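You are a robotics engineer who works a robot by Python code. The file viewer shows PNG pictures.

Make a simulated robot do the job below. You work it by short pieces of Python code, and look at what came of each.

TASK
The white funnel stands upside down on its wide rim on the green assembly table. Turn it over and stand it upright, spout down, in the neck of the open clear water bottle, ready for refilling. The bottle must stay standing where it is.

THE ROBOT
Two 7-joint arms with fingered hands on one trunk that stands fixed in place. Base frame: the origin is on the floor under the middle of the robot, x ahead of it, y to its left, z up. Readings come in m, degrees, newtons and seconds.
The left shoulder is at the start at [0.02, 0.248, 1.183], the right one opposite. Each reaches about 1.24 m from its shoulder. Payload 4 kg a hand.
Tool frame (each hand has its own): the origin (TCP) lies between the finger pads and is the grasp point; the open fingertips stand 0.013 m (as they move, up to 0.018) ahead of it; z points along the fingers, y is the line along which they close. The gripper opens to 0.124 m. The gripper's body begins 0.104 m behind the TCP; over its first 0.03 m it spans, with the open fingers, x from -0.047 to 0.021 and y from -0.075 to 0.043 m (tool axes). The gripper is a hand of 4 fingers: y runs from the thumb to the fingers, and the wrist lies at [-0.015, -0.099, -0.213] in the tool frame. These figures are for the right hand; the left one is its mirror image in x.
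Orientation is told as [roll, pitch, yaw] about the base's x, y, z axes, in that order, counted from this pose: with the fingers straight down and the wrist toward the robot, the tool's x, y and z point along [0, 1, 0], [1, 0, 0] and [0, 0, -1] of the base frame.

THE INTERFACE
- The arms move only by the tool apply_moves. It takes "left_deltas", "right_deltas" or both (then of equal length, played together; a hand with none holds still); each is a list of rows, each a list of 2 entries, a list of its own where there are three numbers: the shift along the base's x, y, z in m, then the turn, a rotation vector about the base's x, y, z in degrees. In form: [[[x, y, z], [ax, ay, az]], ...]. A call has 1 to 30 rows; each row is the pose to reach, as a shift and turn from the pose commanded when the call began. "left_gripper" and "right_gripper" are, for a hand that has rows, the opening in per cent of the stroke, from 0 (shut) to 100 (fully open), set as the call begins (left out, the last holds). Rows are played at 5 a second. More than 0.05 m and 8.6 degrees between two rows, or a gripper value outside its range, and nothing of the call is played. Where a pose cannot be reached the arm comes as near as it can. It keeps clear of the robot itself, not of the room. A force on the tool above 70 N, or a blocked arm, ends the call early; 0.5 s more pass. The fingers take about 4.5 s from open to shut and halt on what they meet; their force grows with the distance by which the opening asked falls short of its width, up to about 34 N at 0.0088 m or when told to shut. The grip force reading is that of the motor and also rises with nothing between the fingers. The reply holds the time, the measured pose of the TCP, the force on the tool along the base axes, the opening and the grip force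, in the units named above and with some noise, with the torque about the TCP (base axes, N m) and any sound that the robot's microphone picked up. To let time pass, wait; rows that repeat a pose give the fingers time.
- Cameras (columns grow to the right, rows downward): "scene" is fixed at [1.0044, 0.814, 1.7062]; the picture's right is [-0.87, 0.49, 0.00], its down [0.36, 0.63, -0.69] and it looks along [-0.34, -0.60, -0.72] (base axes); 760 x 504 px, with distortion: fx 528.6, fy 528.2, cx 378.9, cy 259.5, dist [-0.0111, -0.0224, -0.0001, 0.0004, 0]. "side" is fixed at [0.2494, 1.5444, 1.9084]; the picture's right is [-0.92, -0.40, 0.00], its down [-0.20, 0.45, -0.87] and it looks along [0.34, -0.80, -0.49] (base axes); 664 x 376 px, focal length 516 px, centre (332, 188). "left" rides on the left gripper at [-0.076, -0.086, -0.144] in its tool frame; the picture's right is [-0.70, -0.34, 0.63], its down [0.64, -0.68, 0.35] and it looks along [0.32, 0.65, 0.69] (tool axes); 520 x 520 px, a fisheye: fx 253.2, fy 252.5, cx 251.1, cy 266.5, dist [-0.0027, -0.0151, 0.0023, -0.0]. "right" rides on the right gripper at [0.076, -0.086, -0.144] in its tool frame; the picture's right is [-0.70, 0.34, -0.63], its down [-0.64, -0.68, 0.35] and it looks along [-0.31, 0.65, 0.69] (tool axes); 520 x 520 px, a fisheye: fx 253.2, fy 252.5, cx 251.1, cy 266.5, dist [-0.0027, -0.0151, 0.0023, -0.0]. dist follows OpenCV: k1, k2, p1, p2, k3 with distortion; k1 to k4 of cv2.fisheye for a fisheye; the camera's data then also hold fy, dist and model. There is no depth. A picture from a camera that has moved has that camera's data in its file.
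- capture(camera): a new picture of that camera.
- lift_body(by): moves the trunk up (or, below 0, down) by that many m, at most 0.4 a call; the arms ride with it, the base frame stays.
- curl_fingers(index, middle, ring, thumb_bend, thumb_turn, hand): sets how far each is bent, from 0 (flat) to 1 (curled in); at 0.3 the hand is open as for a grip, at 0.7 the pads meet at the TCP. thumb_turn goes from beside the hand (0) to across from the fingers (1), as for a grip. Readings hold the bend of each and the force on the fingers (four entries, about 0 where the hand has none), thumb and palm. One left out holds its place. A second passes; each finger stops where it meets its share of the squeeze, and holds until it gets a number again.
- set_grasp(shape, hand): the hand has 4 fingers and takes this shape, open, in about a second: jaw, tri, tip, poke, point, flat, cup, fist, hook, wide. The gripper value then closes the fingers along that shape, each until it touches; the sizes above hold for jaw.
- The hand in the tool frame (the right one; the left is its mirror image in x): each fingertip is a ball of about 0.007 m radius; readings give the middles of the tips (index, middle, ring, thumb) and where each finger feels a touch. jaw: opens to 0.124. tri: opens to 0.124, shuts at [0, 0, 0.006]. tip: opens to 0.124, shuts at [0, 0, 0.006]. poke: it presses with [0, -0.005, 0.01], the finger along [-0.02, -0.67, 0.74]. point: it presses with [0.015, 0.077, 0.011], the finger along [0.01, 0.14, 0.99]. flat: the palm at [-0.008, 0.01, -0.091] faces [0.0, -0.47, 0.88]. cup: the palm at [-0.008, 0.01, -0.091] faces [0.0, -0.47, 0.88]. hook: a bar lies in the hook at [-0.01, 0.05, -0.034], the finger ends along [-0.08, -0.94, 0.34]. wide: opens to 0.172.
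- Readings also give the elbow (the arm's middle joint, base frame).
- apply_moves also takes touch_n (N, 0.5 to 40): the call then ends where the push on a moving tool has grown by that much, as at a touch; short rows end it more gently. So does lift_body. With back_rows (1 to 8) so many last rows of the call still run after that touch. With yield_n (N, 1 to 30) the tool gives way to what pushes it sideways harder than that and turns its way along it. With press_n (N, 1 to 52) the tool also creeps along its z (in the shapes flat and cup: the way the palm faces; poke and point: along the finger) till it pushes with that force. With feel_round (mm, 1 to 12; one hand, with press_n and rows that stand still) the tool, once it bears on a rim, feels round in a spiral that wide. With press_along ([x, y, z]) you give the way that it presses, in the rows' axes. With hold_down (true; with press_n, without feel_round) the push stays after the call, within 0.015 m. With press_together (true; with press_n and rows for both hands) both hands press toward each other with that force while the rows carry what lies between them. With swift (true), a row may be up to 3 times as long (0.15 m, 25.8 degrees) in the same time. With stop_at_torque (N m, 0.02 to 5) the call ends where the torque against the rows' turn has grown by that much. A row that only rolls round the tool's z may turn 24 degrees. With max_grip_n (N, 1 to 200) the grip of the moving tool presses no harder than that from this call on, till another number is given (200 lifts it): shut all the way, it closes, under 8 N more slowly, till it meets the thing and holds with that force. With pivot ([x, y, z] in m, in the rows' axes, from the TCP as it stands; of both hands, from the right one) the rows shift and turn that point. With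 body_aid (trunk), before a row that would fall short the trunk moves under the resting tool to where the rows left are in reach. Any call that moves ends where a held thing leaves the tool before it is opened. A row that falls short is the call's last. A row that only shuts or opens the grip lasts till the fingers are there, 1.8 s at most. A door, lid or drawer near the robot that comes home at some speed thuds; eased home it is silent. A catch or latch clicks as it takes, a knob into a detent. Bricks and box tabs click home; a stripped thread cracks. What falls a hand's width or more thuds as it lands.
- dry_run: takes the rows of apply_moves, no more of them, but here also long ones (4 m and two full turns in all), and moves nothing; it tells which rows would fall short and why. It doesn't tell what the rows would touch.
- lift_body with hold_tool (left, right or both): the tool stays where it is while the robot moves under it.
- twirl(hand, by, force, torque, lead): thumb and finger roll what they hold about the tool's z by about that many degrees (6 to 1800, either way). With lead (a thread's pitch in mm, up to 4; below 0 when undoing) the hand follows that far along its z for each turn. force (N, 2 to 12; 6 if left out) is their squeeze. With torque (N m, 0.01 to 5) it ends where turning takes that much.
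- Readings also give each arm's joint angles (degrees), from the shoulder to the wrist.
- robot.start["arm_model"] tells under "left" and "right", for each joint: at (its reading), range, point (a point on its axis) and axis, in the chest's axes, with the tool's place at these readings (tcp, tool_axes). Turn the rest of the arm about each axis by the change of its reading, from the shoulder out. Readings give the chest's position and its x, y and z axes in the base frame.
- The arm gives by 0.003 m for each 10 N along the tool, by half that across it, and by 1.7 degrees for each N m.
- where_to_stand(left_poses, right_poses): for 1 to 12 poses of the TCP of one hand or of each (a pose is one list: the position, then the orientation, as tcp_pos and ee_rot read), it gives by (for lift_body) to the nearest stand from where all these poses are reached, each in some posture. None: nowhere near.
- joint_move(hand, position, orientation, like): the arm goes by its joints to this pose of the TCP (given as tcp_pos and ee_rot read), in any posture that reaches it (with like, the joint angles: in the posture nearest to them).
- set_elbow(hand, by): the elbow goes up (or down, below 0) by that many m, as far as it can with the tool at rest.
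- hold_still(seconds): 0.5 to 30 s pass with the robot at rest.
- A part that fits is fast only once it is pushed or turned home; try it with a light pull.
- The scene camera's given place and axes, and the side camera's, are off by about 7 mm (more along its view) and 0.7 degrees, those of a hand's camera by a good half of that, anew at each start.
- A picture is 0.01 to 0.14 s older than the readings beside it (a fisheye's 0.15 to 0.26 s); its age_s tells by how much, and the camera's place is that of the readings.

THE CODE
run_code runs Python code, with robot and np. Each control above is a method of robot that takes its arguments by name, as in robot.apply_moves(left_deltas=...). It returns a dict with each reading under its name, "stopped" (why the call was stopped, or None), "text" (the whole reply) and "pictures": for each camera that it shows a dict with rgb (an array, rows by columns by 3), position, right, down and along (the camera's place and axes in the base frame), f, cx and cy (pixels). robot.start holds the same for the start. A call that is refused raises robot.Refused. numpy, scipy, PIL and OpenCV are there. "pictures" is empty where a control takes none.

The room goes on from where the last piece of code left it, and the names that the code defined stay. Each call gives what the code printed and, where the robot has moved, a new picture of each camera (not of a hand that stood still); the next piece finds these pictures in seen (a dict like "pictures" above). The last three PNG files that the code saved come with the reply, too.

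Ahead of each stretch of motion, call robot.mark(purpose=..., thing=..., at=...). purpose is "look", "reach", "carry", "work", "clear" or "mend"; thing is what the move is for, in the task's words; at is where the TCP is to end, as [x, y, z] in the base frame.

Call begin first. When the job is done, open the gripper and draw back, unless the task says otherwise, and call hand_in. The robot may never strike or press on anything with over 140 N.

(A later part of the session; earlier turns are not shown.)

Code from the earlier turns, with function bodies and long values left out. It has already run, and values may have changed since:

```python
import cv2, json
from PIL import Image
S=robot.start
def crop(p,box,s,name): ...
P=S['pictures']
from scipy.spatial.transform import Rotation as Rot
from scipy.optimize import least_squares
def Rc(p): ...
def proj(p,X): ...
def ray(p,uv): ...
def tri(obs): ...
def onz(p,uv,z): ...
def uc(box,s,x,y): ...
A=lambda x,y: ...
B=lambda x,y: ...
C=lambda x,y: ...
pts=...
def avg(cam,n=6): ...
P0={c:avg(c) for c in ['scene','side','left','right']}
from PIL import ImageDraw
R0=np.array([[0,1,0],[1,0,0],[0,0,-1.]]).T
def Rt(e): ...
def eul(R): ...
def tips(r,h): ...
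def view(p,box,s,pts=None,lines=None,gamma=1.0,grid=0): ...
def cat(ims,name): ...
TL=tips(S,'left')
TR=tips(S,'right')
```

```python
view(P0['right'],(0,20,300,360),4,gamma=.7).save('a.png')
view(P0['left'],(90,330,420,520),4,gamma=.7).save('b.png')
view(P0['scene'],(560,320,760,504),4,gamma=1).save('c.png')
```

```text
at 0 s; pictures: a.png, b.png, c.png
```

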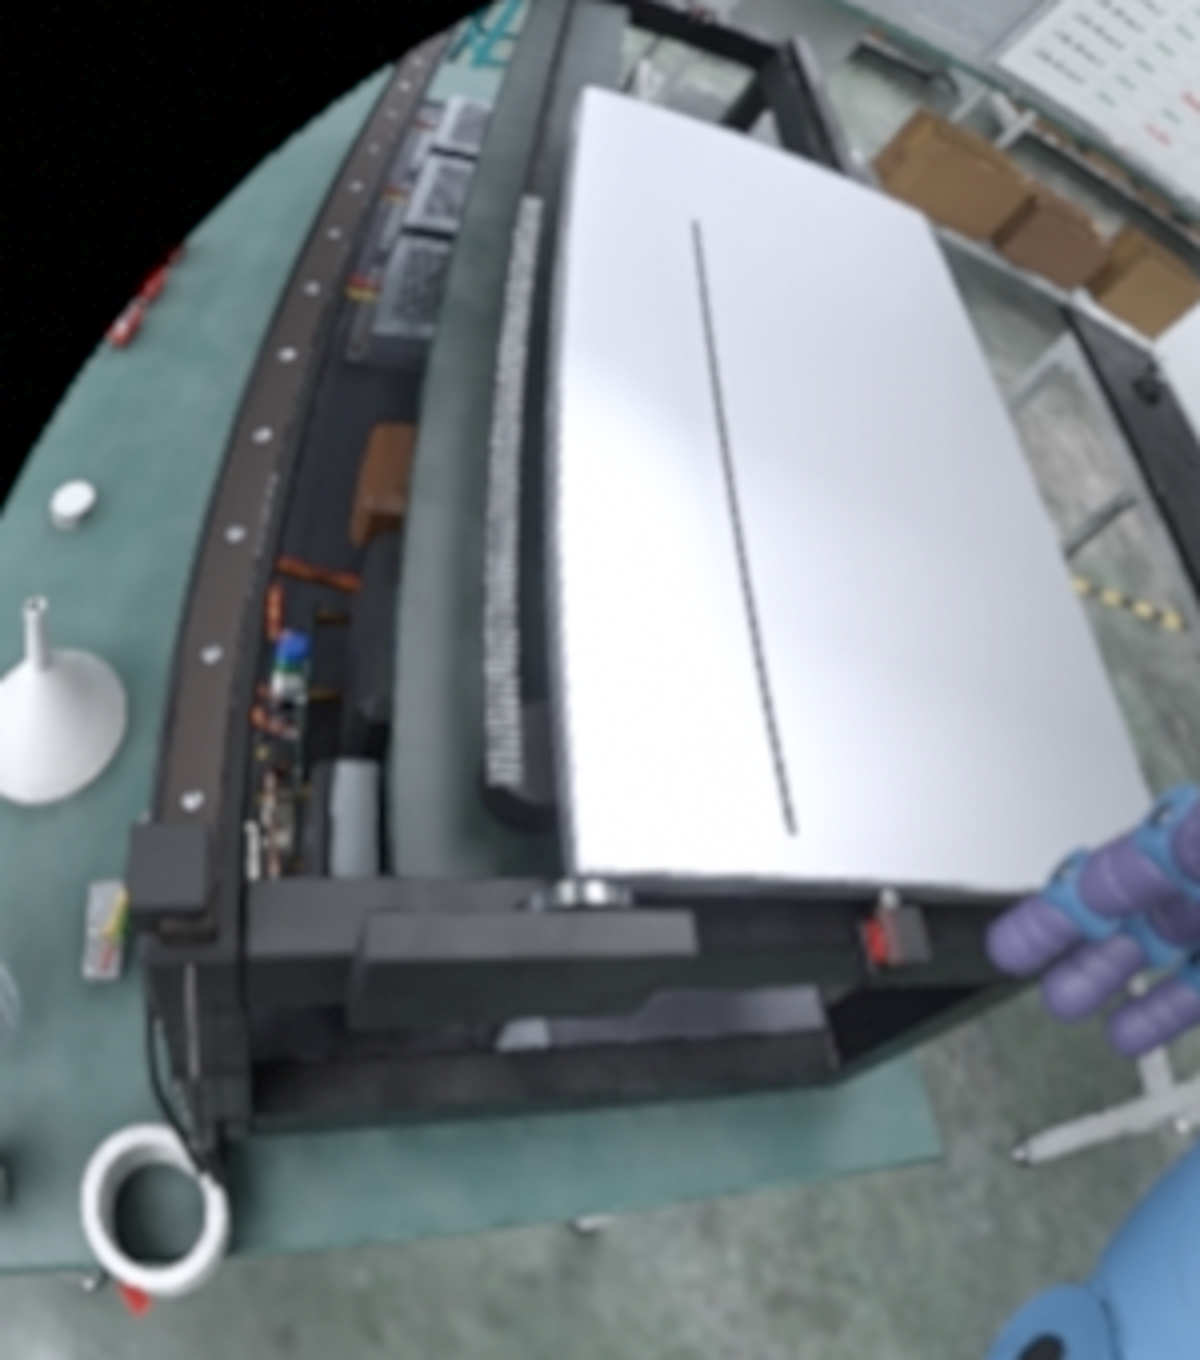

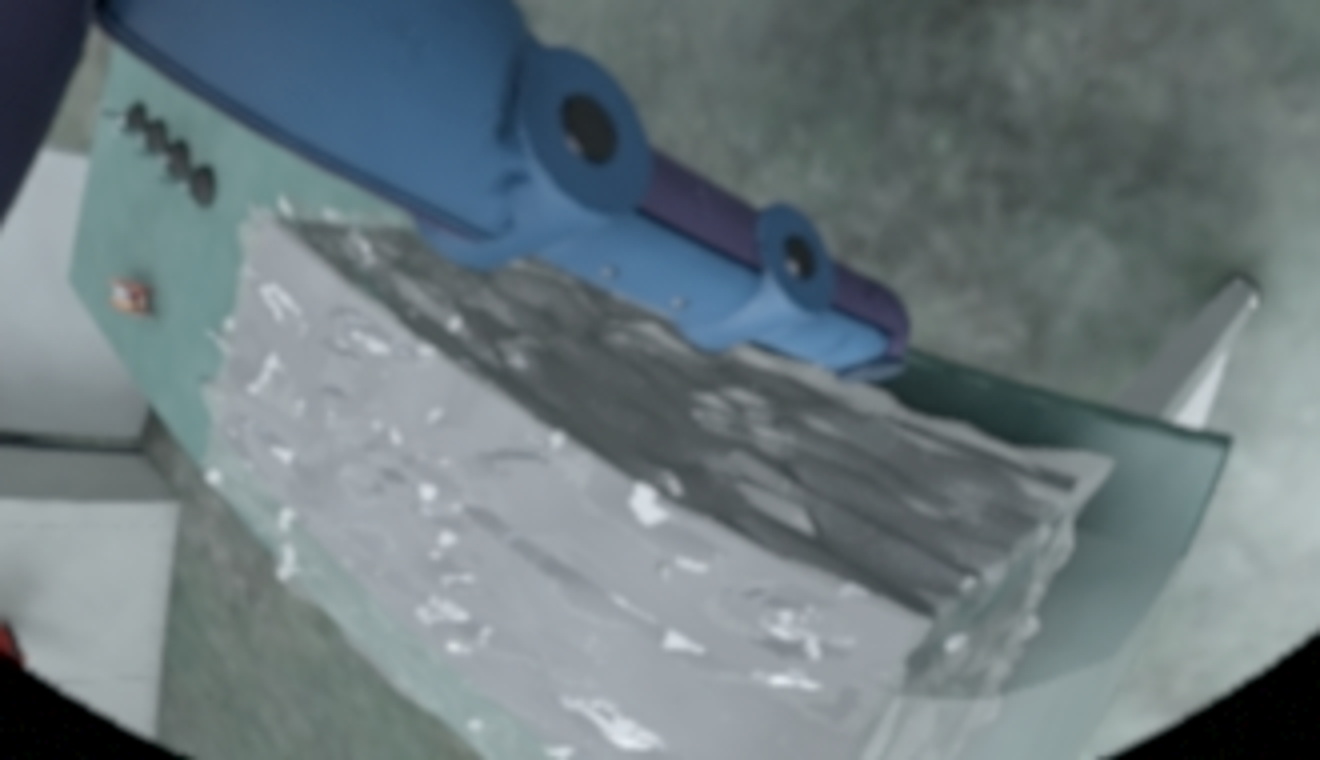

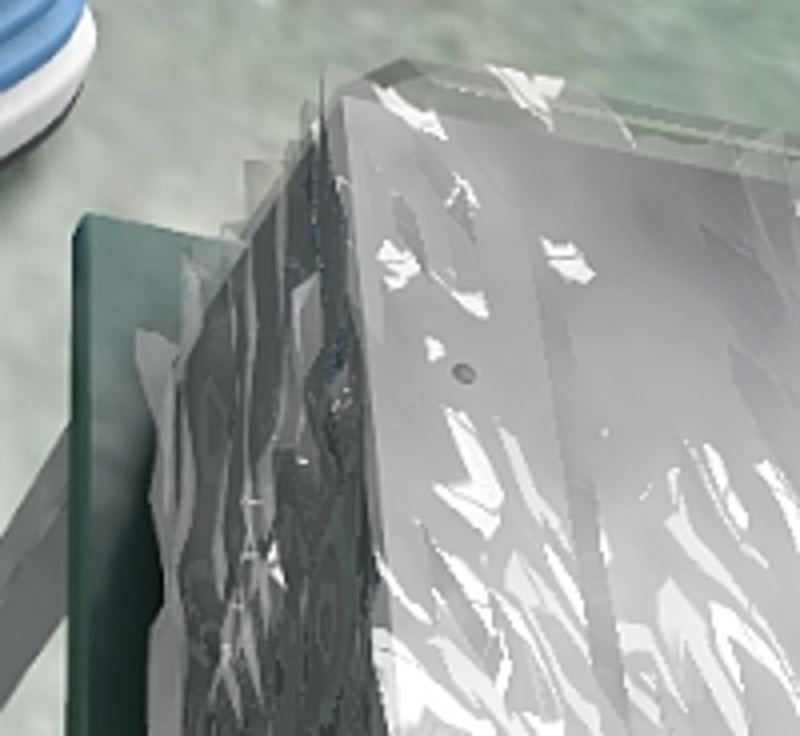

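```python
PIC={'scene':('scene',P0['scene']),'side':('side',P0['side']),'L0':('left',P0['left']),'R0':('right',P0['right'])}
OBS=[]  # (pic,name,uv,sigma)
def add(pic,box,s,d,sg=0.5,xo=0):
    for k,(x,y) in d.items(): OBS.append((pic,k,uc(box,s,x-xo,y),sg))
add('scene',(240,255),5,{'tip':(262,761),'collar':(512,207),'bluetip':(598,77),'roll':(350,167),'corner':(868,308)})
add('side',(215,200),6,{'tip':(426,306),'collar':(780,139),'bluetip':(950,156),'roll':(885,199),'corner':(1100,494),'cap':(101,600)})
add('L0',(290,160),6,{'tip':(137,301),'collar':(530,210),'bluetip':(848,258),'roll':(896,160)})
add('scene',(20,160),4,{'s1':(942,274),'s2':(883,369),'s3':(820,470),'s4':(750,581),'s5':(673,705),'s6':(587,840),'s7':(494,991),'s8':(390,1160),'bolt':(986,358),'l1':(483,159),'pc1':(685,166),'pc2':(65,56)})
add('L0',(220,0),4,{'s1':(624,401),'s2':(517,425),'s3':(415,454),'s4':(321,483),'s5':(237,512),'s6':(160,541),'s7':(93,568),'s8':(31,594),'bolt':(635,478),'l1':(601,207),'l2':(68,417),'pc1':(647,259),'pc2':(600,103),'corner':(930,1143),'cap':(216,973)},0.6)
add('side',(100,100),4,{'s4':(735,329),'s6':(591,357),'s8':(441,386),'s9':(363,402),'bolt':(936,338),'l1':(856,169),'l2':(334,259),'pc1':(909,205),'pc2':(788,75),'pc3':(93,354),'pc4':(75,184)},0.6)
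add('R0',(0,20),4,{'s1':(192,800),'s2':(211,654),'s3':(235,534),'s4':(262,435),'s5':(287,354),'s6':(311,288),'s7':(334,233),'s8':(356,187),'l1':(793,834),'l2':(695,221),'pc1':(574,874),'pc3':(587,87),'pc4':(922,213),'tip':(35,606),'cap':(73,499),'roll':(153,1208)},0.6)
KNOWN={}
for i,n in enumerate('imrt'): KNOWN['L0'+n]=TL[i]; KNOWN['R0'+n]=TR[i]
add('scene',(470,160),6,{'L0t':(573,259),'L0r':(189,532)},0.8)
add('scene',(140,10),6,{'R0t':(1371,377),'R0i':(936,511)},0.8,720)
add('side',(345,145),8,{'L0t':(572,466),'L0r':(118,416)},0.7)
add('side',(325,50),8,{'R0t':(1197,449),'R0i':(897,418)},0.7,720)
add('L0',(150,200),4,{'L0i':(375,227),'L0m':(323,277),'L0r':(262,318),'L0t':(620,843)},1.0)
add('R0',(160,200),4,{'R0i':(1097,225),'R0m':(1150,273),'R0r':(1213,312),'R0t':(853,843)},1.0,720)
CAMS=['scene','side','left','right']
def corr(p,c):
    q=dict(p); R=Rc(p); q['position']=np.array(p['position'])+R.T@c[:3]
    R2=Rot.from_rotvec(c[3:]).as_matrix()@R; q['right'],q['down'],q['along']=R2; return q
CORR={c:np.zeros(6) for c in CAMS}
def ba(verbose=True):
    global PTS
    names=sorted({o[1] for o in OBS if o[1] not in KNOWN and sum(1 for u in OBS if u[1]==o[1])>1})
    X0=[tri([(PIC[o[0]][1],o[2]) for o in OBS if o[1]==n])[0] for n in names]
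    ob=[o for o in OBS if o[1] in names or o[1] in KNOWN]
    def f(x):
        cs={c:x[6*i:6*i+6] for i,c in enumerate(CAMS)}; X=dict(zip(names,x[24:].reshape(-1,3))); X.update(KNOWN)
        pp={k:corr(p,cs[c]) for k,(c,p) in PIC.items()}
        r=[(proj(pp[o[0]],X[o[1]])[0]-o[2])/o[3] for o in ob]
        for c in CAMS:
            k=1 if c in('scene','side') else .55
            r.append(cs[c]/(k*np.array([.005,.005,.009,.009,.009,.009])))
        return np.concatenate(r)
    s=least_squares(f,np.r_[np.concatenate([CORR[c] for c in CAMS]),np.ravel(X0)],loss='soft_l1',f_scale=2,x_scale=.01)
    for i,c in enumerate(CAMS): CORR[c]=s.x[6*i:6*i+6]; print(c,CORR[c][:3]*1000,np.degrees(CORR[c][3:]))
    PTS=dict(zip(names,s.x[24:].reshape(-1,3)))
    sd=np.sqrt(np.diag(np.linalg.inv(s.jac.T@s.jac)))[24:].reshape(-1,3)
    if verbose:
        for n,e in zip(names,sd): print(n,PTS[n],(e*1000).round(1))
    r=s.fun[:2*len(ob)].reshape(-1,2); print('rms',np.sqrt((r**2).mean()))
    for o,e in zip(ob,r):
        if np.abs(e).max()>1.8: print('  out',o[0],o[1],e*o[3])
ba()
Q={c:corr(P0[c],CORR[c]) for c in CAMS}
print('box corner',tri([(Q['scene'],uc((560,320),4,345,97)),(Q['left'],uc((90,330),4,932,620))]))
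print('table2 corner',tri([(Q['scene'],uc((560,320),4,88,213)),(Q['left'],uc((90,330),4,1230,445))]))
```

```text
scene [  0.603   -2.8471 -10.1177] [-0.3669 -0.5449 -0.3094]
side [ 0.1373 -2.8758  5.1458] [ 0.4097 -0.2871 -0.5132]
left [ 1.8068 -1.1102  1.5288] [ 0.0064 -0.0598 -0.3338]
right [ 2.101  -0.6944  0.6428] [ 0.0618 -0.1179  0.0799]
bluetip [0.6803 0.1848 0.9486] [1.1 1.5 1.9]
bolt [0.8413 0.1347 1.0443] [1.1 1.5 1.6]
cap [1.0245 0.5314 0.7972] [2.3 1.8 2.7]
collar [0.7531 0.2556 0.9848] [1.  1.2 1.5]
corner [0.5711 0.2285 0.7783] [1.4 1.9 2.8]
l1 [ 1.0056 -0.0568  1.0909] [1.2 1.2 1.5]
l2 [1.342  0.2813 1.092 ] [2.9 1.7 2.4]
pc1 [ 0.9251 -0.0048  1.0898] [1.1 1.1 1.3]
pc2 [ 1.1688 -0.2512  1.0858] [1.9 3.6 2.4]
pc3 [1.421  0.4868 1.0905] [3.3 2.3 3. ]
pc4 [1.6571 0.2486 1.0934] [4.5 2.6 3.5]
roll [0.7519 0.0807 0.832 ] [1.3 1.4 2.1]
s1 [0.8474 0.1147 1.0817] [0.9 1.  1.2]
s2 [0.8903 0.1573 1.0813] [1.  1.  1.2]
s3 [0.9324 0.1999 1.0814] [1.  1.1 1.3]
s4 [0.9749 0.2423 1.0817] [1.1 1.1 1.3]
s5 [1.0173 0.2849 1.0816] [1.2 1.2 1.5]
s6 [1.0597 0.3271 1.0819] [1.3 1.2 1.6]
s7 [1.1017 0.3692 1.0818] [1.4 1.2 1.8]
s8 [1.1439 0.4119 1.0821] [1.5 1.3 1.9]
tip [0.9106 0.3693 0.9079] [1.3 1.2 1.8]
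rms 0.3426613345279307
box corner (array([0.3766, 0.6075, 1.0008]), [array([-0.7,  0.2]), array([-0.2,  0.6])])
table2 corner (array([0.3522, 0.5244, 0.7782]), [array([-0.3,  0.1]), array([-0. ,  0.3])])
at 0 s; pictures: none, as the robot has not moved
```

```python
def circ(c,r,ax=(0,0,1),n=48):
    ax=np.array(ax,float); ax/=np.linalg.norm(ax); a=np.cross(ax,[1,0,0.] if abs(ax[0])<.9 else [0,1,0.]); a/=np.linalg.norm(a); b=np.cross(ax,a)
    t=np.linspace(0,2*np.pi,n+1); return np.array(c)+r*(np.outer(np.cos(t),a)+np.outer(np.sin(t),b))
F=np.array([0.9106,0.3693]); Bt=np.array([0.7531,0.2556])
fp=[(0.783,0.060),(0.857,0.0095),(0.908,0.0062)]
bp=[(0.783,0.033),(0.93,0.033),(0.985,0.0175),(1.003,0.0135)]
L=[circ([*F,z],r) for z,r in fp]+[circ([*Bt,z],r) for z,r in bp]
cat([view(Q['scene'],(260,395,345,480),9,None,L),view(Q['side'],(262,243,312,303),13,None,L)],'a.png')
cat([view(Q['scene'],(322,278,366,330),14,None,L),view(Q['side'],(330,210,360,245),20,None,L)],'b.png')
cat([view(Q['scene'],(322,278,366,330),14),view(Q['side'],(330,210,360,245),20,gamma=.6)],'c.png')
```

```text
at 0 s; pictures: a.png, b.png, c.png
```

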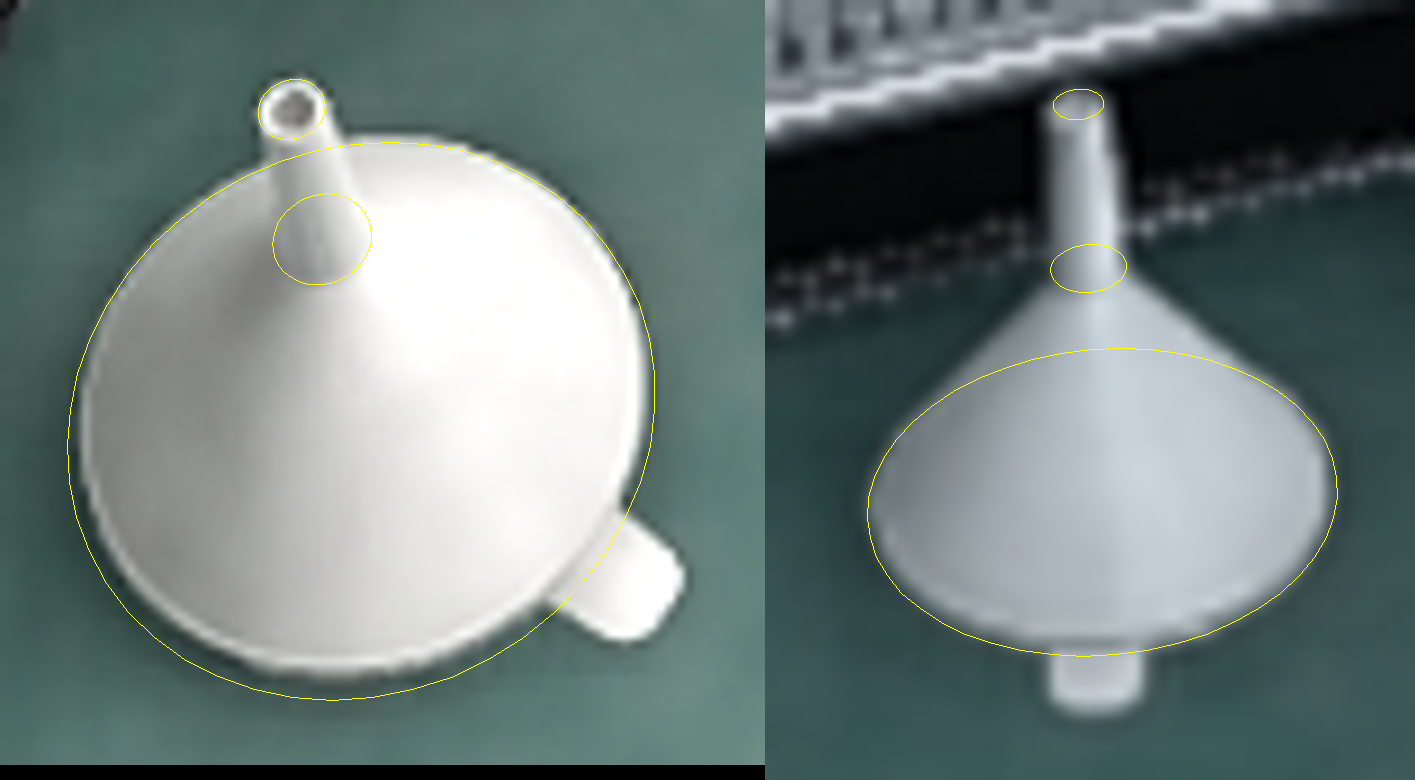

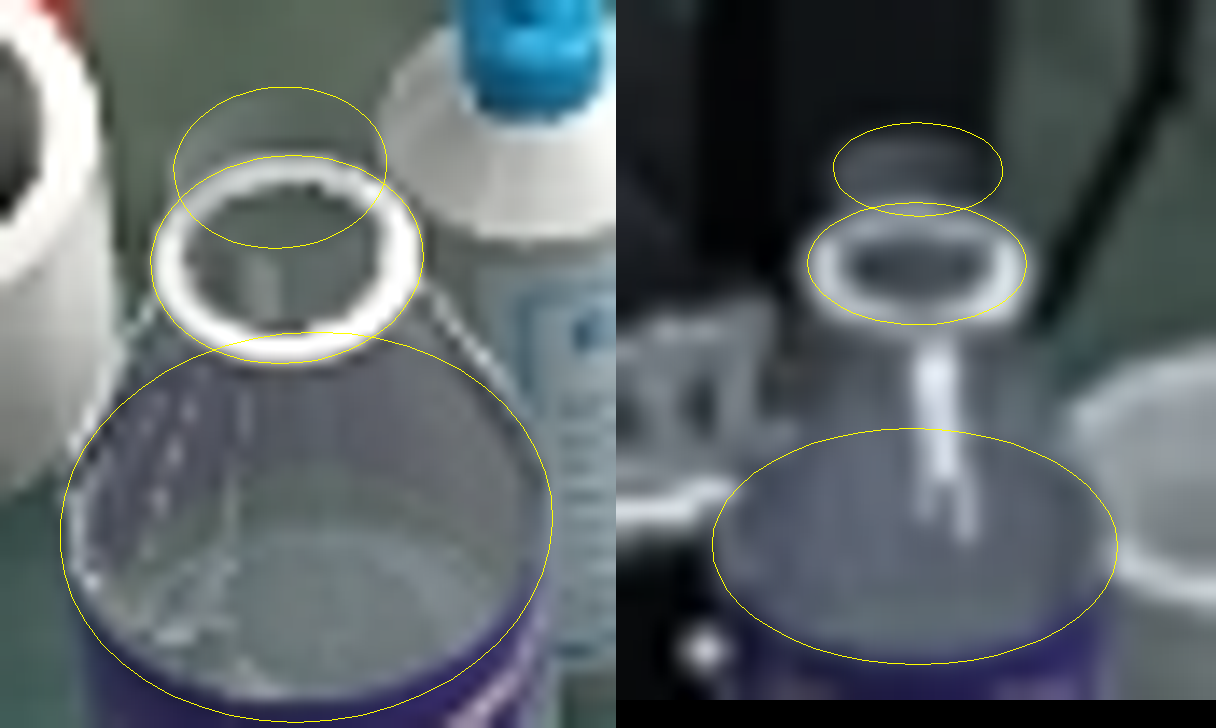

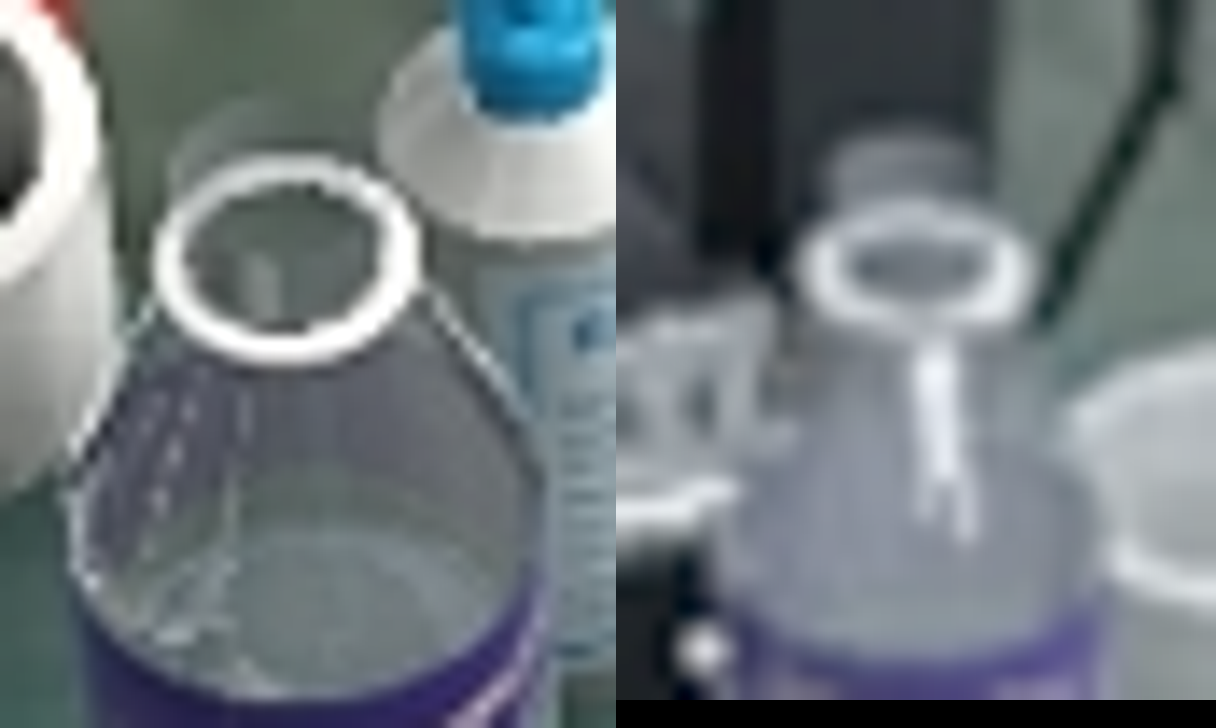

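```python
import time
def relsim(off,vopen,mun,n=10,T=0.9,seed=0):
    rg=np.random.default_rng(seed)
    off,vopen,mun=[np.repeat(np.array(a,float),n) for a in (off,vopen,mun)]; N=len(off)
    # body frame: origin junction, z toward rim
    zz=np.linspace(-.05,.078,400); rr=np.interp(zz,[-.05,0,.069,.078],[.0062,.0095,.0575,.0575])
    w=rr*np.hypot(np.gradient(rr),np.gradient(zz)); w/=w.sum(); m=.04; zc=(w*zz).sum()
    I=m*np.array([(w*(rr**2/2+(zz-zc)**2)).sum()]*2+[(w*rr**2).sum()])
    a=rg.uniform(0,6.28,N); com=np.c_[.0015*np.cos(a),.0015*np.sin(a),np.full(N,zc)]
    a1,a2=np.radians(3.8),np.radians(35)
    zf=off[:,None]+np.array([-.008,.009,0]); 
    rf=np.maximum(.0095+zf*np.tan(a1)+.007/np.cos(a1),.0095+zf*np.tan(a2)+.007/np.cos(a2))
    zj=-zf[:,0]+.0075
    sg=np.array([1,1,-1.])
    t=np.linspace(0,2*np.pi,12,endpoint=False); ring=np.r_[np.c_[.011*np.cos(t),.011*np.sin(t),0*t],np.c_[.011*np.cos(t),.011*np.sin(t),0*t-.02]]
    C=np.zeros((N,27,3)); C[:,3:]=ring; C[:,:3,1]=rf*sg; C[:,:3,2]=zf+zj[:,None]; C[:,:3,0]=rg.normal(0,.001,(N,1))
    V=np.zeros_like(C); V[:,:3,1]=vopen[:,None]*sg
    rad=np.r_[[.007]*3,[0]*24]; mu=np.c_[np.ones((N,3)),np.repeat(mun[:,None],24,1)]
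    x=com+np.c_[0*zj,0*zj,zj]; R=np.tile(np.eye(3),(N,1,1)); v=np.zeros((N,3)); om=np.zeros((N,3)); dt=2e-4
    for k in range(int(T/dt)):
        C+=V*dt; d=C-x[:,None]; db=d@R; b=db+com[:,None]; r=np.hypot(b[...,0],b[...,1])
        s1=(r-.0095)*np.cos(a1)-b[...,2]*np.sin(a1); s2=(r-.0095)*np.cos(a2)-b[...,2]*np.sin(a2)
        pen=rad-np.minimum(s1,s2); i,j=np.nonzero((pen>0)&(b[...,2]>-.05))
        Fb=np.zeros((N,3)); Tb=np.zeros((N,3))
        if len(i):
            an=np.where(s1[i,j]<s2[i,j],a1,a2); nb=np.c_[b[i,j,:2]/r[i,j,None]*np.cos(an)[:,None],-np.sin(an)]
            vr=np.einsum('ni,nij->nj',v[i]-V[i,j],R[i])+np.cross(om[i],db[i,j]); vn=(vr*nb).sum(1)
            fn=np.maximum(6000*pen[i,j]+6*vn,0); vt=vr-vn[:,None]*nb; sp=np.linalg.norm(vt,axis=1)+1e-9
            f=-fn[:,None]*nb-vt/sp[:,None]*np.minimum(mu[i,j]*fn,30*sp)[:,None]
            np.add.at(Fb,i,f); np.add.at(Tb,i,np.cross(db[i,j],f))
        v+=dt*(np.einsum('nij,nj->ni',R,Fb)/m+[0,0,-9.81]); om+=dt*Tb/I; x+=dt*v; R=R@Rot.from_rotvec(om*dt).as_matrix()
    tilt=np.degrees(np.arccos(R[:,2,2])); j=(x-np.einsum('nij,nj->ni',R,com))[:,2]*1000
    return tilt.reshape(-1,n),j.reshape(-1,n)
import itertools
cs=list(itertools.product([-.011,-.002,.006],[.014,.06],[.3,.6,.9]))
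t0=time.time(); ti,j=relsim(*zip(*cs),n=6,T=1.7); print(time.time()-t0)
for c,a,b in zip(cs,ti,j): print(c,a.round(0),b.round(0))
```

```text
2.423274040222168
(-0.011, 0.014, 0.3) [6. 5. 6. 6. 6. 6.] [-2. -2. -2. -2. -2. -2.]
(-0.011, 0.014, 0.6) [6. 6. 6. 6. 6. 6.] [-2. -2. -2. -2. -2. -2.]
(-0.011, 0.014, 0.9) [ 6.  6.  3.  6. 13.  6.] [-2. -2. -2. -2.  4. -2.]
(-0.011, 0.06, 0.3) [5. 6. 4. 6. 4. 6.] [-2. -2. -2. -2. -2. -2.]
(-0.011, 0.06, 0.6) [6. 5. 5. 6. 6. 6.] [-2. -2. -2. -2. -2. -2.]
(-0.011, 0.06, 0.9) [6. 6. 4. 5. 6. 6.] [-2. -2. -2. -2. -2. -2.]
(-0.002, 0.014, 0.3) [6. 6. 6. 6. 5. 6.] [-2. -2. -2. -2. -2. -2.]
(-0.002, 0.014, 0.6) [6. 6. 6. 6. 6. 6.] [-2. -2. -2. -2. -2. -2.]
(-0.002, 0.014, 0.9) [4. 2. 3. 2. 6. 6.] [-2. -2. -2. -2. -2. -2.]
(-0.002, 0.06, 0.3) [4. 5. 6. 6. 3. 4.] [-2. -2. -2. -2. -2. -2.]
(-0.002, 0.06, 0.6) [6. 6. 5. 5. 5. 6.] [-2. -2. -2. -2. -2. -2.]
(-0.002, 0.06, 0.9) [5. 6. 6. 6. 5. 6.] [-2. -2. -2. -2. -2. -2.]
(0.006, 0.014, 0.3) [4. 6. 6. 5. 6. 6.] [-2. -2. -2. -2. -2. -2.]
(0.006, 0.014, 0.6) [6. 6. 4. 6. 6. 5.] [-2. -2. -2. -2. -2. -2.]
(0.006, 0.014, 0.9) [6. 6. 6. 2. 4. 6.] [-2. -2. -2. -2. -2. -2.]
(0.006, 0.06, 0.3) [6. 6. 6. 6. 6. 6.] [-2. -2. -2. -2. -2. -2.]
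(0.006, 0.06, 0.6) [6. 6. 6. 6. 6. 6.] [-2. -2. -2. -2. -2. -2.]
(0.006, 0.06, 0.9) [6. 6. 3. 6. 6. 6.] [-2. -2. -2. -2. -2. -2.]
at 0 s; pictures: none, as the robot has not moved
```

```python
AM=S['arm_model']['left']; q0=np.array(AM['at']); PT=np.array(AM['point']); AX=np.array(AM['axis']); AX/=np.linalg.norm(AX,axis=1)[:,None]; RG=np.array(AM['range'])
CH=(np.array(S['chest position']),np.array(S['chest axes']).T)
def fk(q,ch=None):
    ch=ch or CH; R=ch[1].copy(); t=ch[0].copy(); ps=[];as_=[]
    for i in range(7):
        ps.append(R@PT[i]+t); as_.append(R@AX[i])
        Ri=Rot.from_rotvec(AX[i]*np.radians(q[i]-q0[i])).as_matrix(); t=t+R@(PT[i]-Ri@PT[i]); R=R@Ri
    return R@np.array(AM['tcp'])+t, R@np.array(AM['tool_axes']).T, np.array(ps), np.array(as_)
p,R,ps,ax=fk(q0); print(p,R,ps,sep='\n'); print('wrist in tool',(ps[5:]-p)@R,ax[6]@R)
def ik(q,p,R,ch=None,it=30):
    q=np.array(q,float)
    for k in range(it):
        pp,RR,ps,ax=fk(q,ch); e=np.r_[p-pp,.3*Rot.from_matrix(R@RR.T).as_rotvec()]
        if np.linalg.norm(e)<1e-4: break
        J=np.r_[np.cross(ax,pp-ps).T,.3*ax.T]
        q=np.clip(q+np.degrees(J.T@np.linalg.solve(J@J.T+1e-4*np.eye(6),e)),RG[:,0],RG[:,1])
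    return q,np.linalg.norm(e)
def Rside(psi,up):
    z=np.array([np.cos(np.radians(psi)),np.sin(np.radians(psi)),0]); x=np.array([0,0,up*1.]); return np.c_[x,np.cross(z,x),z]
U=np.array([1,1,0])/2**.5; Nn=np.array([-1,1,0])/2**.5
def dbox(X,lo,hi):
    Y=np.c_[X@U,X@Nn,X[:,2]]; return np.linalg.norm(np.maximum(np.maximum(np.array(lo)-Y,Y-np.array(hi)),0),axis=1).min()
def clear(q,ch=None):
    p,R,ps,ax=fk(q,ch); s=np.linspace(0,1,20)[:,None]
    X=np.r_[ps[1]+s*(ps[3]-ps[1]),ps[3]+s*(ps[5]-ps[3]),ps[6:7]]
    return np.array([dbox(X,(.67,.14,0),(1.4,.6,1.02)),dbox(X,(.62,.122,0),(2,.9,.78)),dbox(X,(.565,-1.2,0),(3,-.242,.78))]).round(3)
Rg=Rside(-30,-1); pg=np.array([*F,0.868]); Rb=Rside(10,1); pb=np.array([*Bt,1.016])
Rs=Rt(S['left_ee_rot']); ps0=np.array(S['left_tcp_pos'])
def seg(p0,R0_,p1,R1,n):
    rv=Rot.from_matrix(R1@R0_.T).as_rotvec()
    return [(p0+(p1-p0)*k/n,Rot.from_rotvec(rv*k/n).as_matrix()@R0_) for k in range(1,n+1)]
def run(q,path,ch=None,ev=2):
    for k,(p,R) in enumerate(path):
        q,e=ik(q,p,R,ch)
        if k%ev==ev-1 or k==len(path)-1: print(k,p.round(3),q.round(0),round(e,4),'elb',fk(q,ch)[2][3].round(3),clear(q,ch))
    return q
print('start',clear(q0))
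path=seg(ps0,Rs,pg,Rg,20); q=run(q0,path)
def rows(path,p0,R0_): return [[(p-p0).tolist(),np.degrees(Rot.from_matrix(R@R0_.T).as_rotvec()).tolist()] for p,R in path]
d=robot.dry_run(left_deltas=rows(path,ps0,Rs)); print({k:v for k,v in d.items()})
```

```text
[0.5485 0.4515 1.2407]
[[-0.0005  1.      0.0036]
 [ 1.      0.0005  0.0013]
 [ 0.0013  0.0036 -1.    ]]
[[0.019  0.1629 1.1823]
 [0.019  0.2482 1.1823]
 [0.0704 0.3933 1.1567]
 [0.2164 0.7269 1.1222]
 [0.307  0.6614 1.2337]
 [0.4487 0.4661 1.4535]
 [0.4819 0.4662 1.4098]]
wrist in tool [[ 0.015  -0.0991 -0.2132]
 [ 0.015  -0.066  -0.1693]] [-0.     -0.6018 -0.7987]
start [0.102 0.342 0.641]
1 [0.591 0.445 1.199] [ 57.  70. -18. 121.  73. -94.  45.] 0.0 elb [0.195 0.732 1.098] [0.08  0.318 0.619]
3 [0.627 0.437 1.162] [ 48.  70. -15. 121.  69. -83.  52.] 0.0 elb [0.175 0.734 1.076] [0.062 0.296 0.569]
5 [0.662 0.428 1.126] [ 39.  69. -13. 121.  63. -73.  60.] 0.0 elb [0.164 0.731 1.048] [0.047 0.268 0.516]
7 [0.698 0.42  1.089] [ 32.  65. -11. 120.  55. -64.  68.] 0.0 elb [0.161 0.718 1.007] [0.04  0.227 0.459]
9 [0.733 0.412 1.052] [ 27.  60. -10. 118.  46. -58.  75.] 0.0 elb [0.163 0.694 0.953] [0.022 0.174 0.399]
11 [0.769 0.403 1.015] [ 24.  52.  -8. 116.  36. -52.  82.] 0.0 elb [0.169 0.654 0.891] [0.012 0.118 0.336]
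13 [0.804 0.395 0.978] [ 21.  43.  -7. 112.  26. -46.  87.] 0.0 elb [0.176 0.598 0.829] [0.039 0.087 0.271]
15 [0.84  0.386 0.942] [ 20.  33.  -4. 106.  17. -39.  91.] 0.0 elb [0.185 0.526 0.774] [0.082 0.07  0.204]
17 [0.875 0.378 0.905] [ 20.  22.  -1. 100.   9. -31.  95.] 0.0 elb [0.198 0.443 0.733] [0.14  0.091 0.137]
19 [0.911 0.369 0.868] [ 21.  11.   4.  92.   2. -22.  98.] 0.0 elb [0.218 0.352 0.712] [0.207 0.161 0.073]
{'stopped': None, 'text': 'every row is in reach\nleft fingertips at the last pose, as now bent (base frame): [[0.947, 0.426, 0.878], [0.947, 0.426, 0.861], [0.943, 0.429, 0.844], [0.875, 0.308, 0.87]]', 'every row is in reach': '', 'left fingertips at the last pose, as now bent (base frame)': [[0.947, 0.426, 0.878], [0.947, 0.426, 0.861], [0.943, 0.429, 0.844], [0.875, 0.308, 0.87]], 'pictures': {}}
at 0 s; pictures: scene, side
```

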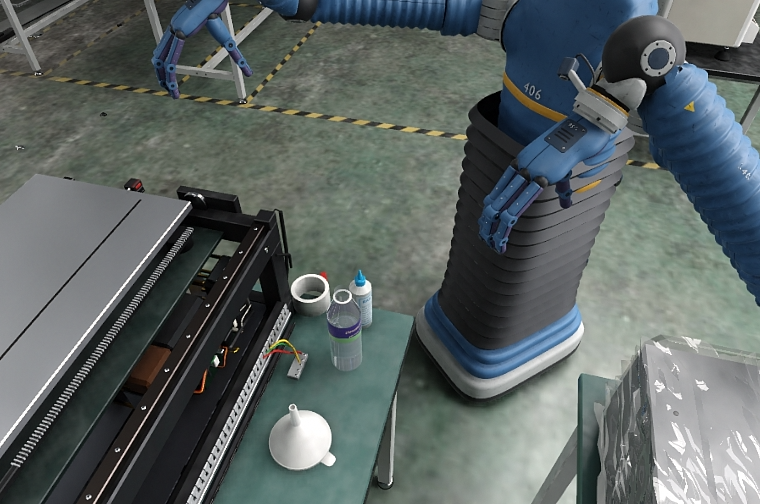

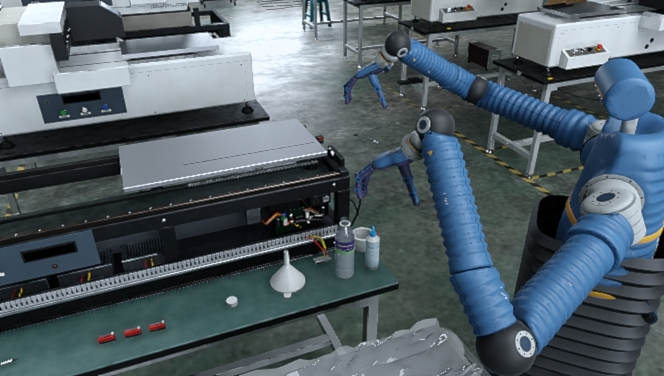

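```python
WT=np.array([0.015,-0.099,-0.213])
_,_,ps_,_=fk(q0); SH=ps_[1]; L1=np.linalg.norm(ps_[3]-ps_[1]); L2=np.linalg.norm(ps_[5]-ps_[3]); print(L1,L2)
def elb(w,sw,dz=0):
    s=SH+[0,0,dz]; d=w-s; D=np.linalg.norm(d); d/=D; a=(L1**2-L2**2+D*D)/(2*D); r=np.sqrt(max(L1**2-a*a,0))
    l=np.cross([0,0,1],d); l/=np.linalg.norm(l); dn=np.cross(l,d)
    return s,s+a*d+r*(np.cos(np.radians(sw))*dn+np.sin(np.radians(sw))*l)
def swiv(w,e,s=SH):
    d=(w-s)/np.linalg.norm(w-s); l=np.cross([0,0,1],d); l/=np.linalg.norm(l); dn=np.cross(l,d); return np.degrees(np.arctan2((e-s)@l,(e-s)@dn))
def cl3(s,e,w):
    t=np.linspace(0,1,25)[:,None]; X=np.r_[s+t*(e-s),e+t*(w-e)]
    return np.array([dbox(X,(.685,.15,0),(1.4,.6,1.01)),dbox(X,(.62,.122,0),(2,.9,.78)),dbox(X,(.565,-1.2,0),(3,-.242,.78))])
print('start swivel',swiv(ps_[5],ps_[3]))
sws=list(range(-15,166,15)); print(sws)
for dz in (0,.13):
  for nm,p,R in [('start',ps0,Rs),('mid',np.array([.66,.42,1.02]),Rside(-25,-1)),('pre',pg-.09*Rside(-25,-1)[:,2]+[0,0,.02],Rside(-25,-1)),('g25',pg,Rside(-25,-1)),('g30',pg,Rg),('lift',pg+[-.05,.02,.16],Rside(-25,-1)),('b10',pb,Rb),('b25',pb,Rside(25,1))]:
    w=p+R@WT; print(dz,nm,w.round(2),[int(100*cl3(*elb(w,s,dz),w)[:2].min()) for s in sws])
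def bez(Ps,t):
    Ps=[np.array(p,float) for p in Ps]
    while len(Ps)>1: Ps=[a+(b-a)*t for a,b in zip(Ps,Ps[1:])]
    return Ps[0]
Rg=Rside(-27,-1); pre=pg-.08*Rg[:,2]+[0,0,.015]
rv=Rot.from_matrix(Rg@Rs.T).as_rotvec(); print(np.degrees(np.linalg.norm(rv)))
path=[(bez([ps0,[.55,.40,1.0],[.68,.46,.90],pre],k/24),Rot.from_rotvec(rv*min(1,k/16)).as_matrix()@Rs) for k in range(1,25)]
q=run(q0,path)
```

```text
0.5212647369413611 0.4814192219380501
start swivel 54.040866687439525
[-15, 0, 15, 30, 45, 60, 75, 90, 105, 120, 135, 150, 165]
0 start [0.46 0.47 1.45] [23, 14, 3, 0, 6, 14, 23, 33, 42, 45, 46, 46, 46]
0 mid [0.43 0.42 1.01] [17, 17, 16, 15, 13, 11, 10, 9, 9, 11, 13, 15, 17]
0 pre [0.59 0.41 0.87] [21, 17, 13, 8, 5, 6, 3, 1, 1, 7, 13, 18, 23]
0 g25 [0.68 0.37 0.85] [26, 21, 15, 9, 4, 6, 2, 0, 3, 10, 17, 23, 28]
0 g30 [0.68 0.39 0.85] [25, 20, 14, 8, 4, 5, 2, 0, 3, 10, 16, 22, 27]
0 lift [0.63 0.39 1.01] [26, 19, 13, 8, 7, 4, 1, 5, 11, 17, 22, 26, 29]
0 b10 [0.53 0.32 1.03] [29, 24, 17, 12, 8, 8, 4, 7, 13, 19, 24, 28, 30]
0 b25 [0.52 0.26 1.03] [33, 27, 20, 13, 8, 7, 2, 7, 14, 22, 28, 32, 35]
0.13 start [0.46 0.47 1.45] [25, 15, 8, 6, 10, 18, 28, 39, 45, 46, 46, 46, 46]
0.13 mid [0.43 0.42 1.01] [17, 17, 17, 16, 14, 13, 11, 10, 10, 11, 13, 15, 17]
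0.13 pre [0.59 0.41 0.87] [22, 18, 15, 12, 11, 8, 5, 2, 4, 10, 15, 20, 23]
0.13 g25 [0.68 0.37 0.85] [26, 21, 17, 13, 12, 9, 5, 3, 8, 14, 20, 25, 29]
0.13 g30 [0.68 0.39 0.85] [25, 20, 16, 12, 11, 8, 4, 3, 7, 13, 19, 24, 28]
0.13 lift [0.63 0.39 1.01] [27, 22, 18, 15, 10, 6, 4, 9, 14, 20, 24, 27, 30]
0.13 b10 [0.53 0.32 1.03] [30, 27, 22, 19, 16, 11, 8, 10, 15, 21, 25, 28, 30]
0.13 b25 [0.52 0.26 1.03] [35, 30, 25, 20, 17, 11, 7, 11, 18, 24, 29, 33, 35]
105.81390751572484
1 [0.557 0.443 1.18 ] [ 47.  77. -13. 127.  76. -86.  50.] 0.0 elb [0.13  0.754 1.12 ] [0.109 0.34  0.609]
3 [0.564 0.435 1.129] [ 32.  97. -16. 131.  73. -53.  68.] 0.0 elb [0.022 0.765 1.249] [0.255 0.472 0.554]
5 [0.575 0.431 1.084] [ 35. 101. -31. 134.  55. -38.  91.] 0.0 elb [0.002 0.762 1.268] [0.211 0.43  0.501]
7 [0.591 0.429 1.043] [ 41.  99. -46. 135.  29. -33. 120.] 0.0001 elb [0.005 0.766 1.242] [0.153 0.365 0.449]
9 [0.612 0.429 1.008] [ 45.  95. -58. 133.   2. -35. 149.] 0.0 elb [0.022 0.769 1.207] [0.095 0.307 0.397]
11 [0.636 0.43  0.977] [ 44.  90. -64. 131. -17. -42. 172.] 0.0008 elb [0.052 0.768 1.17 ] [0.056 0.253 0.345]
13 [0.663 0.431 0.951] [ -1.  74. -17. 127. -24. -44. 172.] 0.005 elb [0.045 0.746 1.029] [0.055 0.197 0.293]
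15 [0.694 0.43  0.93 ] [  0.  57. -13. 122. -30. -44. 172.] 0.0001 elb [0.042 0.679 0.89 ] [0.075 0.129 0.238]
17 [0.727 0.429 0.912] [  5.  54. -16. 117. -31. -42. 171.] 0.0 elb [0.067 0.662 0.869] [0.066 0.108 0.208]
19 [0.763 0.424 0.899] [ 10.  51. -19. 112. -31. -40. 170.] 0.0 elb [0.096 0.643 0.851] [0.059 0.089 0.177]
21 [0.8   0.417 0.889] [ 15.  48. -22. 107. -32. -38. 168.] 0.0 elb [0.128 0.623 0.837] [0.056 0.075 0.146]
23 [0.839 0.406 0.883] [ 20.  44. -24. 102. -32. -37. 167.] 0.0 elb [0.163 0.601 0.827] [0.057 0.063 0.116]
at 0 s; pictures: none, as the robot has not moved
```

```python
def iksw(p,R,sw,seed,dz=0):
    ch=(CH[0]+[0,0,dz],CH[1])
    def f(q):
        pp,RR,ps,ax=fk(q,ch); return np.r_[p-pp,.3*Rot.from_matrix(R@RR.T).as_rotvec(),.3*np.radians((swiv(ps[5],ps[3],ps[1])-sw+180)%360-180)]
    s=least_squares(f,np.clip(seed,RG[:,0]+1,RG[:,1]-1),bounds=(RG[:,0],RG[:,1])); return s.x,np.linalg.norm(s.fun)
def jp(qa,qb,dz=0,show=False):
    ch=(CH[0]+[0,0,dz],CH[1]); m=np.ones(3); pa=fk(qa,ch)[0]; pb_=fk(qb,ch)[0]; dev=0
    for t in np.linspace(0,1,21):
        p,R,ps,ax=fk(qa+(qb-qa)*t,ch); c=cl3(ps[1],ps[3],ps[5]); m=np.minimum(m,c)
        u=(pb_-pa)/np.linalg.norm(pb_-pa); dev=max(dev,np.linalg.norm(np.cross(p-pa,u)))
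        if show and round(t*20)%2==0: print('   ',round(t,2),p.round(3),'x',R[:,0].round(2),'z',R[:,2].round(2),'elb',ps[3].round(2),c.round(3))
    return m.round(3),round(dev,3)
pre=pg-.075*Rg[:,2]+[0,0,.02]
for dz in (0,.12):
  for sw,seed in [(0,[20,5,0,100,0,-30,90]),(10,[20,10,0,100,0,-30,100]),(20,[20,20,0,100,0,-30,110]),(30,[20,20,0,100,0,-30,110]),(135,[120,50,-120,100,20,60,150]),(135,[120,50,-120,100,150,-60,100]),(135,[120,50,-120,100,-30,60,-90])]:
    q,e=iksw(pre,Rg,sw,np.array(seed,float),dz); print(dz,sw,q.round(0),round(e,4),jp(q0,q,dz))
```

```text
0 0 [ 17.   4.  15. 102.  12. -27.  79.] 0.0 (array([0.014, 0.069, 0.139]), np.float64(0.174))
0 10 [ 15.  11.   9. 102.   2. -26.  97.] 0.0 (array([0.015, 0.07 , 0.139]), np.float64(0.159))
0 20 [ 15.  19.   2. 102.  -8. -27. 115.] 0.0 (array([0.019, 0.071, 0.139]), np.float64(0.145))
0 30 [ 15.  26.  -5. 102. -17. -29. 132.] 0.0 (array([0.02 , 0.066, 0.139]), np.float64(0.134))
0 135 [ 104.   49. -147.  101.  154.   71.   53.] 0.0177 (array([0.113, 0.256, 0.127]), np.float64(0.34))
0 135 [ 104.   49. -147.  101.  154.   71.   53.] 0.0177 (array([0.113, 0.256, 0.127]), np.float64(0.34))
0 135 [ 104.   49. -147.  101.  -26.  -71. -127.] 0.0177 (array([0.113, 0.256, 0.127]), np.float64(0.09))
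0.12 0 [ 13.   3.  15.  92.  23. -14.  68.] 0.0 (array([0.056, 0.158, 0.139]), np.float64(0.202))
0.12 10 [ 12.  10.   8.  92.  -1. -13.  99.] 0.0 (array([0.059, 0.153, 0.139]), np.float64(0.195))
0.12 20 [ 11.  17.   1.  92. -25. -15. 130.] 0.0 (array([0.058, 0.135, 0.139]), np.float64(0.195))
0.12 30 [ 12.  24.  -6.  92. -39. -19. 153.] 0.0 (array([0.053, 0.116, 0.139]), np.float64(0.194))
0.12 135 [  92.   45. -144.   92.  150.   73.   58.] 0.0 (array([0.157, 0.267, 0.137]), np.float64(0.331))
0.12 135 [  92.   45. -144.   92.  150.   73.   58.] 0.0 (array([0.157, 0.267, 0.137]), np.float64(0.331))
0.12 135 [  92.   45. -144.   92.  -30.  -73. -122.] 0.0 (array([0.157, 0.267, 0.137]), np.float64(0.102))
at 0 s; pictures: none, as the robot has not moved
```

```python
res=[]
for dz in (0,.12):
  for x in (.62,.66,.70,.74,.78):
    for y in (.36,.42):
      for z in (.92,1.0):
        p=np.array([x,y,z]); q,e=iksw(p,Rg,15,np.array([10,15,0,110,0,-30,100.]),dz); print(dz,p,q.round(0),round(e,3),jp(q0,q,dz),fk(q,(CH[0]+[0,0,dz],CH[1]))[2][3].round(2))
```

```text
0 [0.62 0.36 0.92] [ -8.  10.  11. 132.  -1. -34. 103.] 0.0 (array([0.021, 0.075, 0.262]), np.float64(0.164)) [-0.04  0.35  0.67]
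0 [0.62 0.36 1.  ] [ -2.  13.  12. 137.   2. -45. 102.] 0.0 (array([0.022, 0.073, 0.31 ]), np.float64(0.14)) [0.02 0.37 0.68]
0 [0.62 0.42 0.92] [ -7.  10.  19. 130.  14. -33.  91.] 0.0 (array([0.021, 0.075, 0.296]), np.float64(0.183)) [-0.03  0.35  0.67]
0 [0.62 0.42 1.  ] [ -1.  13.  20. 135.  13. -44.  94.] 0.0 (array([0.023, 0.074, 0.341]), np.float64(0.163)) [0.02 0.38 0.68]
0 [0.66 0.36 0.92] [ -3.  12.   9. 128.  -3. -34. 105.] 0.0 (array([0.021, 0.074, 0.238]), np.float64(0.154)) [0.   0.36 0.67]
0 [0.66 0.36 1.  ] [  3.  14.  10. 133.   0. -45. 104.] 0.0 (array([0.022, 0.074, 0.287]), np.float64(0.13)) [0.05 0.38 0.68]
0 [0.66 0.42 0.92] [ -3.  12.  17. 126.  11. -33.  94.] 0.0 (array([0.022, 0.074, 0.275]), np.float64(0.173)) [0.01 0.36 0.67]
0 [0.66 0.42 1.  ] [  3.  14.  17. 131.  11. -44.  96.] 0.0 (array([0.022, 0.074, 0.319]), np.float64(0.154)) [0.05 0.39 0.68]
0 [0.7  0.36 0.92] [  1.  13.   7. 124.  -5. -34. 107.] 0.0 (array([0.023, 0.073, 0.214]), np.float64(0.146)) [0.04 0.37 0.68]
0 [0.7  0.36 1.  ] [  7.  14.   8. 128.  -1. -45. 105.] 0.0 (array([0.02 , 0.071, 0.267]), np.float64(0.122)) [0.09 0.38 0.68]
0 [0.7  0.42 0.92] [  2.  13.  14. 121.   8. -33.  96.] 0.0 (array([0.022, 0.073, 0.25 ]), np.float64(0.164)) [0.04 0.37 0.68]
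0 [0.7  0.42 1.  ] [  7.  15.  15. 126.   9. -43.  97.] 0.0 (array([0.02 , 0.072, 0.297]), np.float64(0.145)) [0.09 0.4  0.69]
0 [0.74 0.36 0.92] [  5.  13.   6. 119.  -6. -34. 108.] 0.0 (array([0.02 , 0.072, 0.192]), np.float64(0.139)) [0.08 0.37 0.68]
0 [0.74 0.36 1.  ] [ 11.  15.   6. 124.  -2. -44. 106.] 0.0 (array([0.018, 0.071, 0.247]), np.float64(0.115)) [0.12 0.39 0.69]
0 [0.74 0.42 0.92] [  6.  14.  12. 117.   6. -32.  98.] 0.0 (array([0.02 , 0.072, 0.226]), np.float64(0.157)) [0.08 0.38 0.68]
0 [0.74 0.42 1.  ] [ 10.  16.  12. 121.   7. -42.  99.] 0.0 (array([0.018, 0.072, 0.276]), np.float64(0.137)) [0.12 0.4  0.69]
0 [0.78 0.36 0.92] [ 10.  14.   4. 114.  -7. -33. 109.] 0.0 (array([0.018, 0.07 , 0.171]), np.float64(0.135)) [0.12 0.38 0.69]
0 [0.78 0.36 1.  ] [ 15.  15.   4. 119.  -3. -43. 107.] 0.0 (array([0.017, 0.069, 0.228]), np.float64(0.111)) [0.16 0.39 0.7 ]
0 [0.78 0.42 0.92] [ 10.  15.  10. 112.   4. -31. 100.] 0.0 (array([0.018, 0.071, 0.203]), np.float64(0.151)) [0.12 0.39 0.69]
0 [0.78 0.42 1.  ] [ 14.  17.  10. 116.   6. -41. 100.] 0.0 (array([0.018, 0.07 , 0.256]), np.float64(0.131)) [0.15 0.41 0.7 ]
0.12 [0.62 0.36 0.92] [-13.   8.  10. 122.  -9. -18. 108.] 0.0 (array([0.065, 0.163, 0.263]), np.float64(0.195)) [-0.08  0.33  0.8 ]
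0.12 [0.62 0.36 1.  ] [-10.  10.  11. 129.  -3. -28. 104.] 0.0 (array([0.064, 0.163, 0.31 ]), np.float64(0.174)) [-0.06  0.34  0.79]
0.12 [0.62 0.42 0.92] [-11.   7.  18. 119.  19. -18.  83.] 0.0 (array([0.064, 0.156, 0.296]), np.float64(0.207)) [-0.07  0.32  0.79]
0.12 [0.62 0.42 1.  ] [ -9.   9.  19. 126.  15. -28.  89.] 0.0 (array([0.064, 0.162, 0.341]), np.float64(0.191)) [-0.05  0.34  0.79]
0.12 [0.66 0.36 0.92] [ -8.  10.   8. 118. -12. -19. 112.] 0.0 (array([0.064, 0.162, 0.238]), np.float64(0.187)) [-0.04  0.34  0.79]
0.12 [0.66 0.36 1.  ] [ -5.  11.   9. 125.  -5. -29. 107.] 0.0 (array([0.064, 0.161, 0.288]), np.float64(0.165)) [-0.02  0.35  0.79]
0.12 [0.66 0.42 0.92] [ -7.   9.  15. 116.  12. -18.  89.] 0.0 (array([0.063, 0.154, 0.275]), np.float64(0.199)) [-0.03  0.34  0.79]
0.12 [0.66 0.42 1.  ] [ -5.  11.  16. 123.  11. -28.  93.] 0.0 (array([0.065, 0.161, 0.319]), np.float64(0.182)) [-0.01  0.35  0.79]
0.12 [0.7  0.36 0.92] [ -4.  11.   6. 114. -14. -20. 115.] 0.0 (array([0.064, 0.161, 0.214]), np.float64(0.181)) [-0.    0.35  0.79]
0.12 [0.7  0.36 1.  ] [ -1.  12.   7. 121.  -7. -29. 108.] 0.0 (array([0.063, 0.16 , 0.269]), np.float64(0.157)) [0.02 0.36 0.79]
0.12 [0.7  0.42 0.92] [ -3.  11.  13. 112.   7. -18.  94.] 0.0 (array([0.065, 0.151, 0.25 ]), np.float64(0.192)) [0.   0.35 0.79]
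0.12 [0.7  0.42 1.  ] [ -0.  12.  14. 118.   8. -28.  96.] 0.0 (array([0.063, 0.16 , 0.298]), np.float64(0.173)) [0.03 0.37 0.79]
0.12 [0.74 0.36 0.92] [  1.  12.   5. 109. -16. -20. 117.] 0.0 (array([0.062, 0.159, 0.192]), np.float64(0.177)) [0.04 0.36 0.79]
0.12 [0.74 0.36 1.  ] [  3.  13.   5. 116.  -9. -29. 110.] 0.0 (array([0.061, 0.159, 0.251]), np.float64(0.151)) [0.06 0.37 0.8 ]
0.12 [0.74 0.42 0.92] [  1.  12.  11. 107.   4. -18.  98.] 0.0 (array([0.062, 0.148, 0.226]), np.float64(0.187)) [0.04 0.36 0.79]
0.12 [0.74 0.42 1.  ] [  4.  13.  12. 114.   5. -27.  98.] 0.0 (array([0.061, 0.16 , 0.278]), np.float64(0.167)) [0.06 0.37 0.8 ]
0.12 [0.78 0.36 0.92] [  5.  12.   3. 105. -18. -20. 119.] 0.0 (array([0.06 , 0.159, 0.171]), np.float64(0.175)) [0.08 0.36 0.8 ]
0.12 [0.78 0.36 1.  ] [  8.  13.   4. 111. -10. -29. 112.] 0.0 (array([0.061, 0.157, 0.236]), np.float64(0.147)) [0.1  0.37 0.8 ]
0.12 [0.78 0.42 0.92] [  5.  13.   9. 103.   0. -17. 102.] 0.0 (array([0.061, 0.145, 0.203]), np.float64(0.184)) [0.08 0.37 0.8 ]
0.12 [0.78 0.42 1.  ] [  8.  14.  10. 109.   3. -27. 100.] 0.0 (array([0.062, 0.157, 0.26 ]), np.float64(0.161)) [0.1  0.38 0.81]
at 0 s; pictures: none, as the robot has not moved
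```

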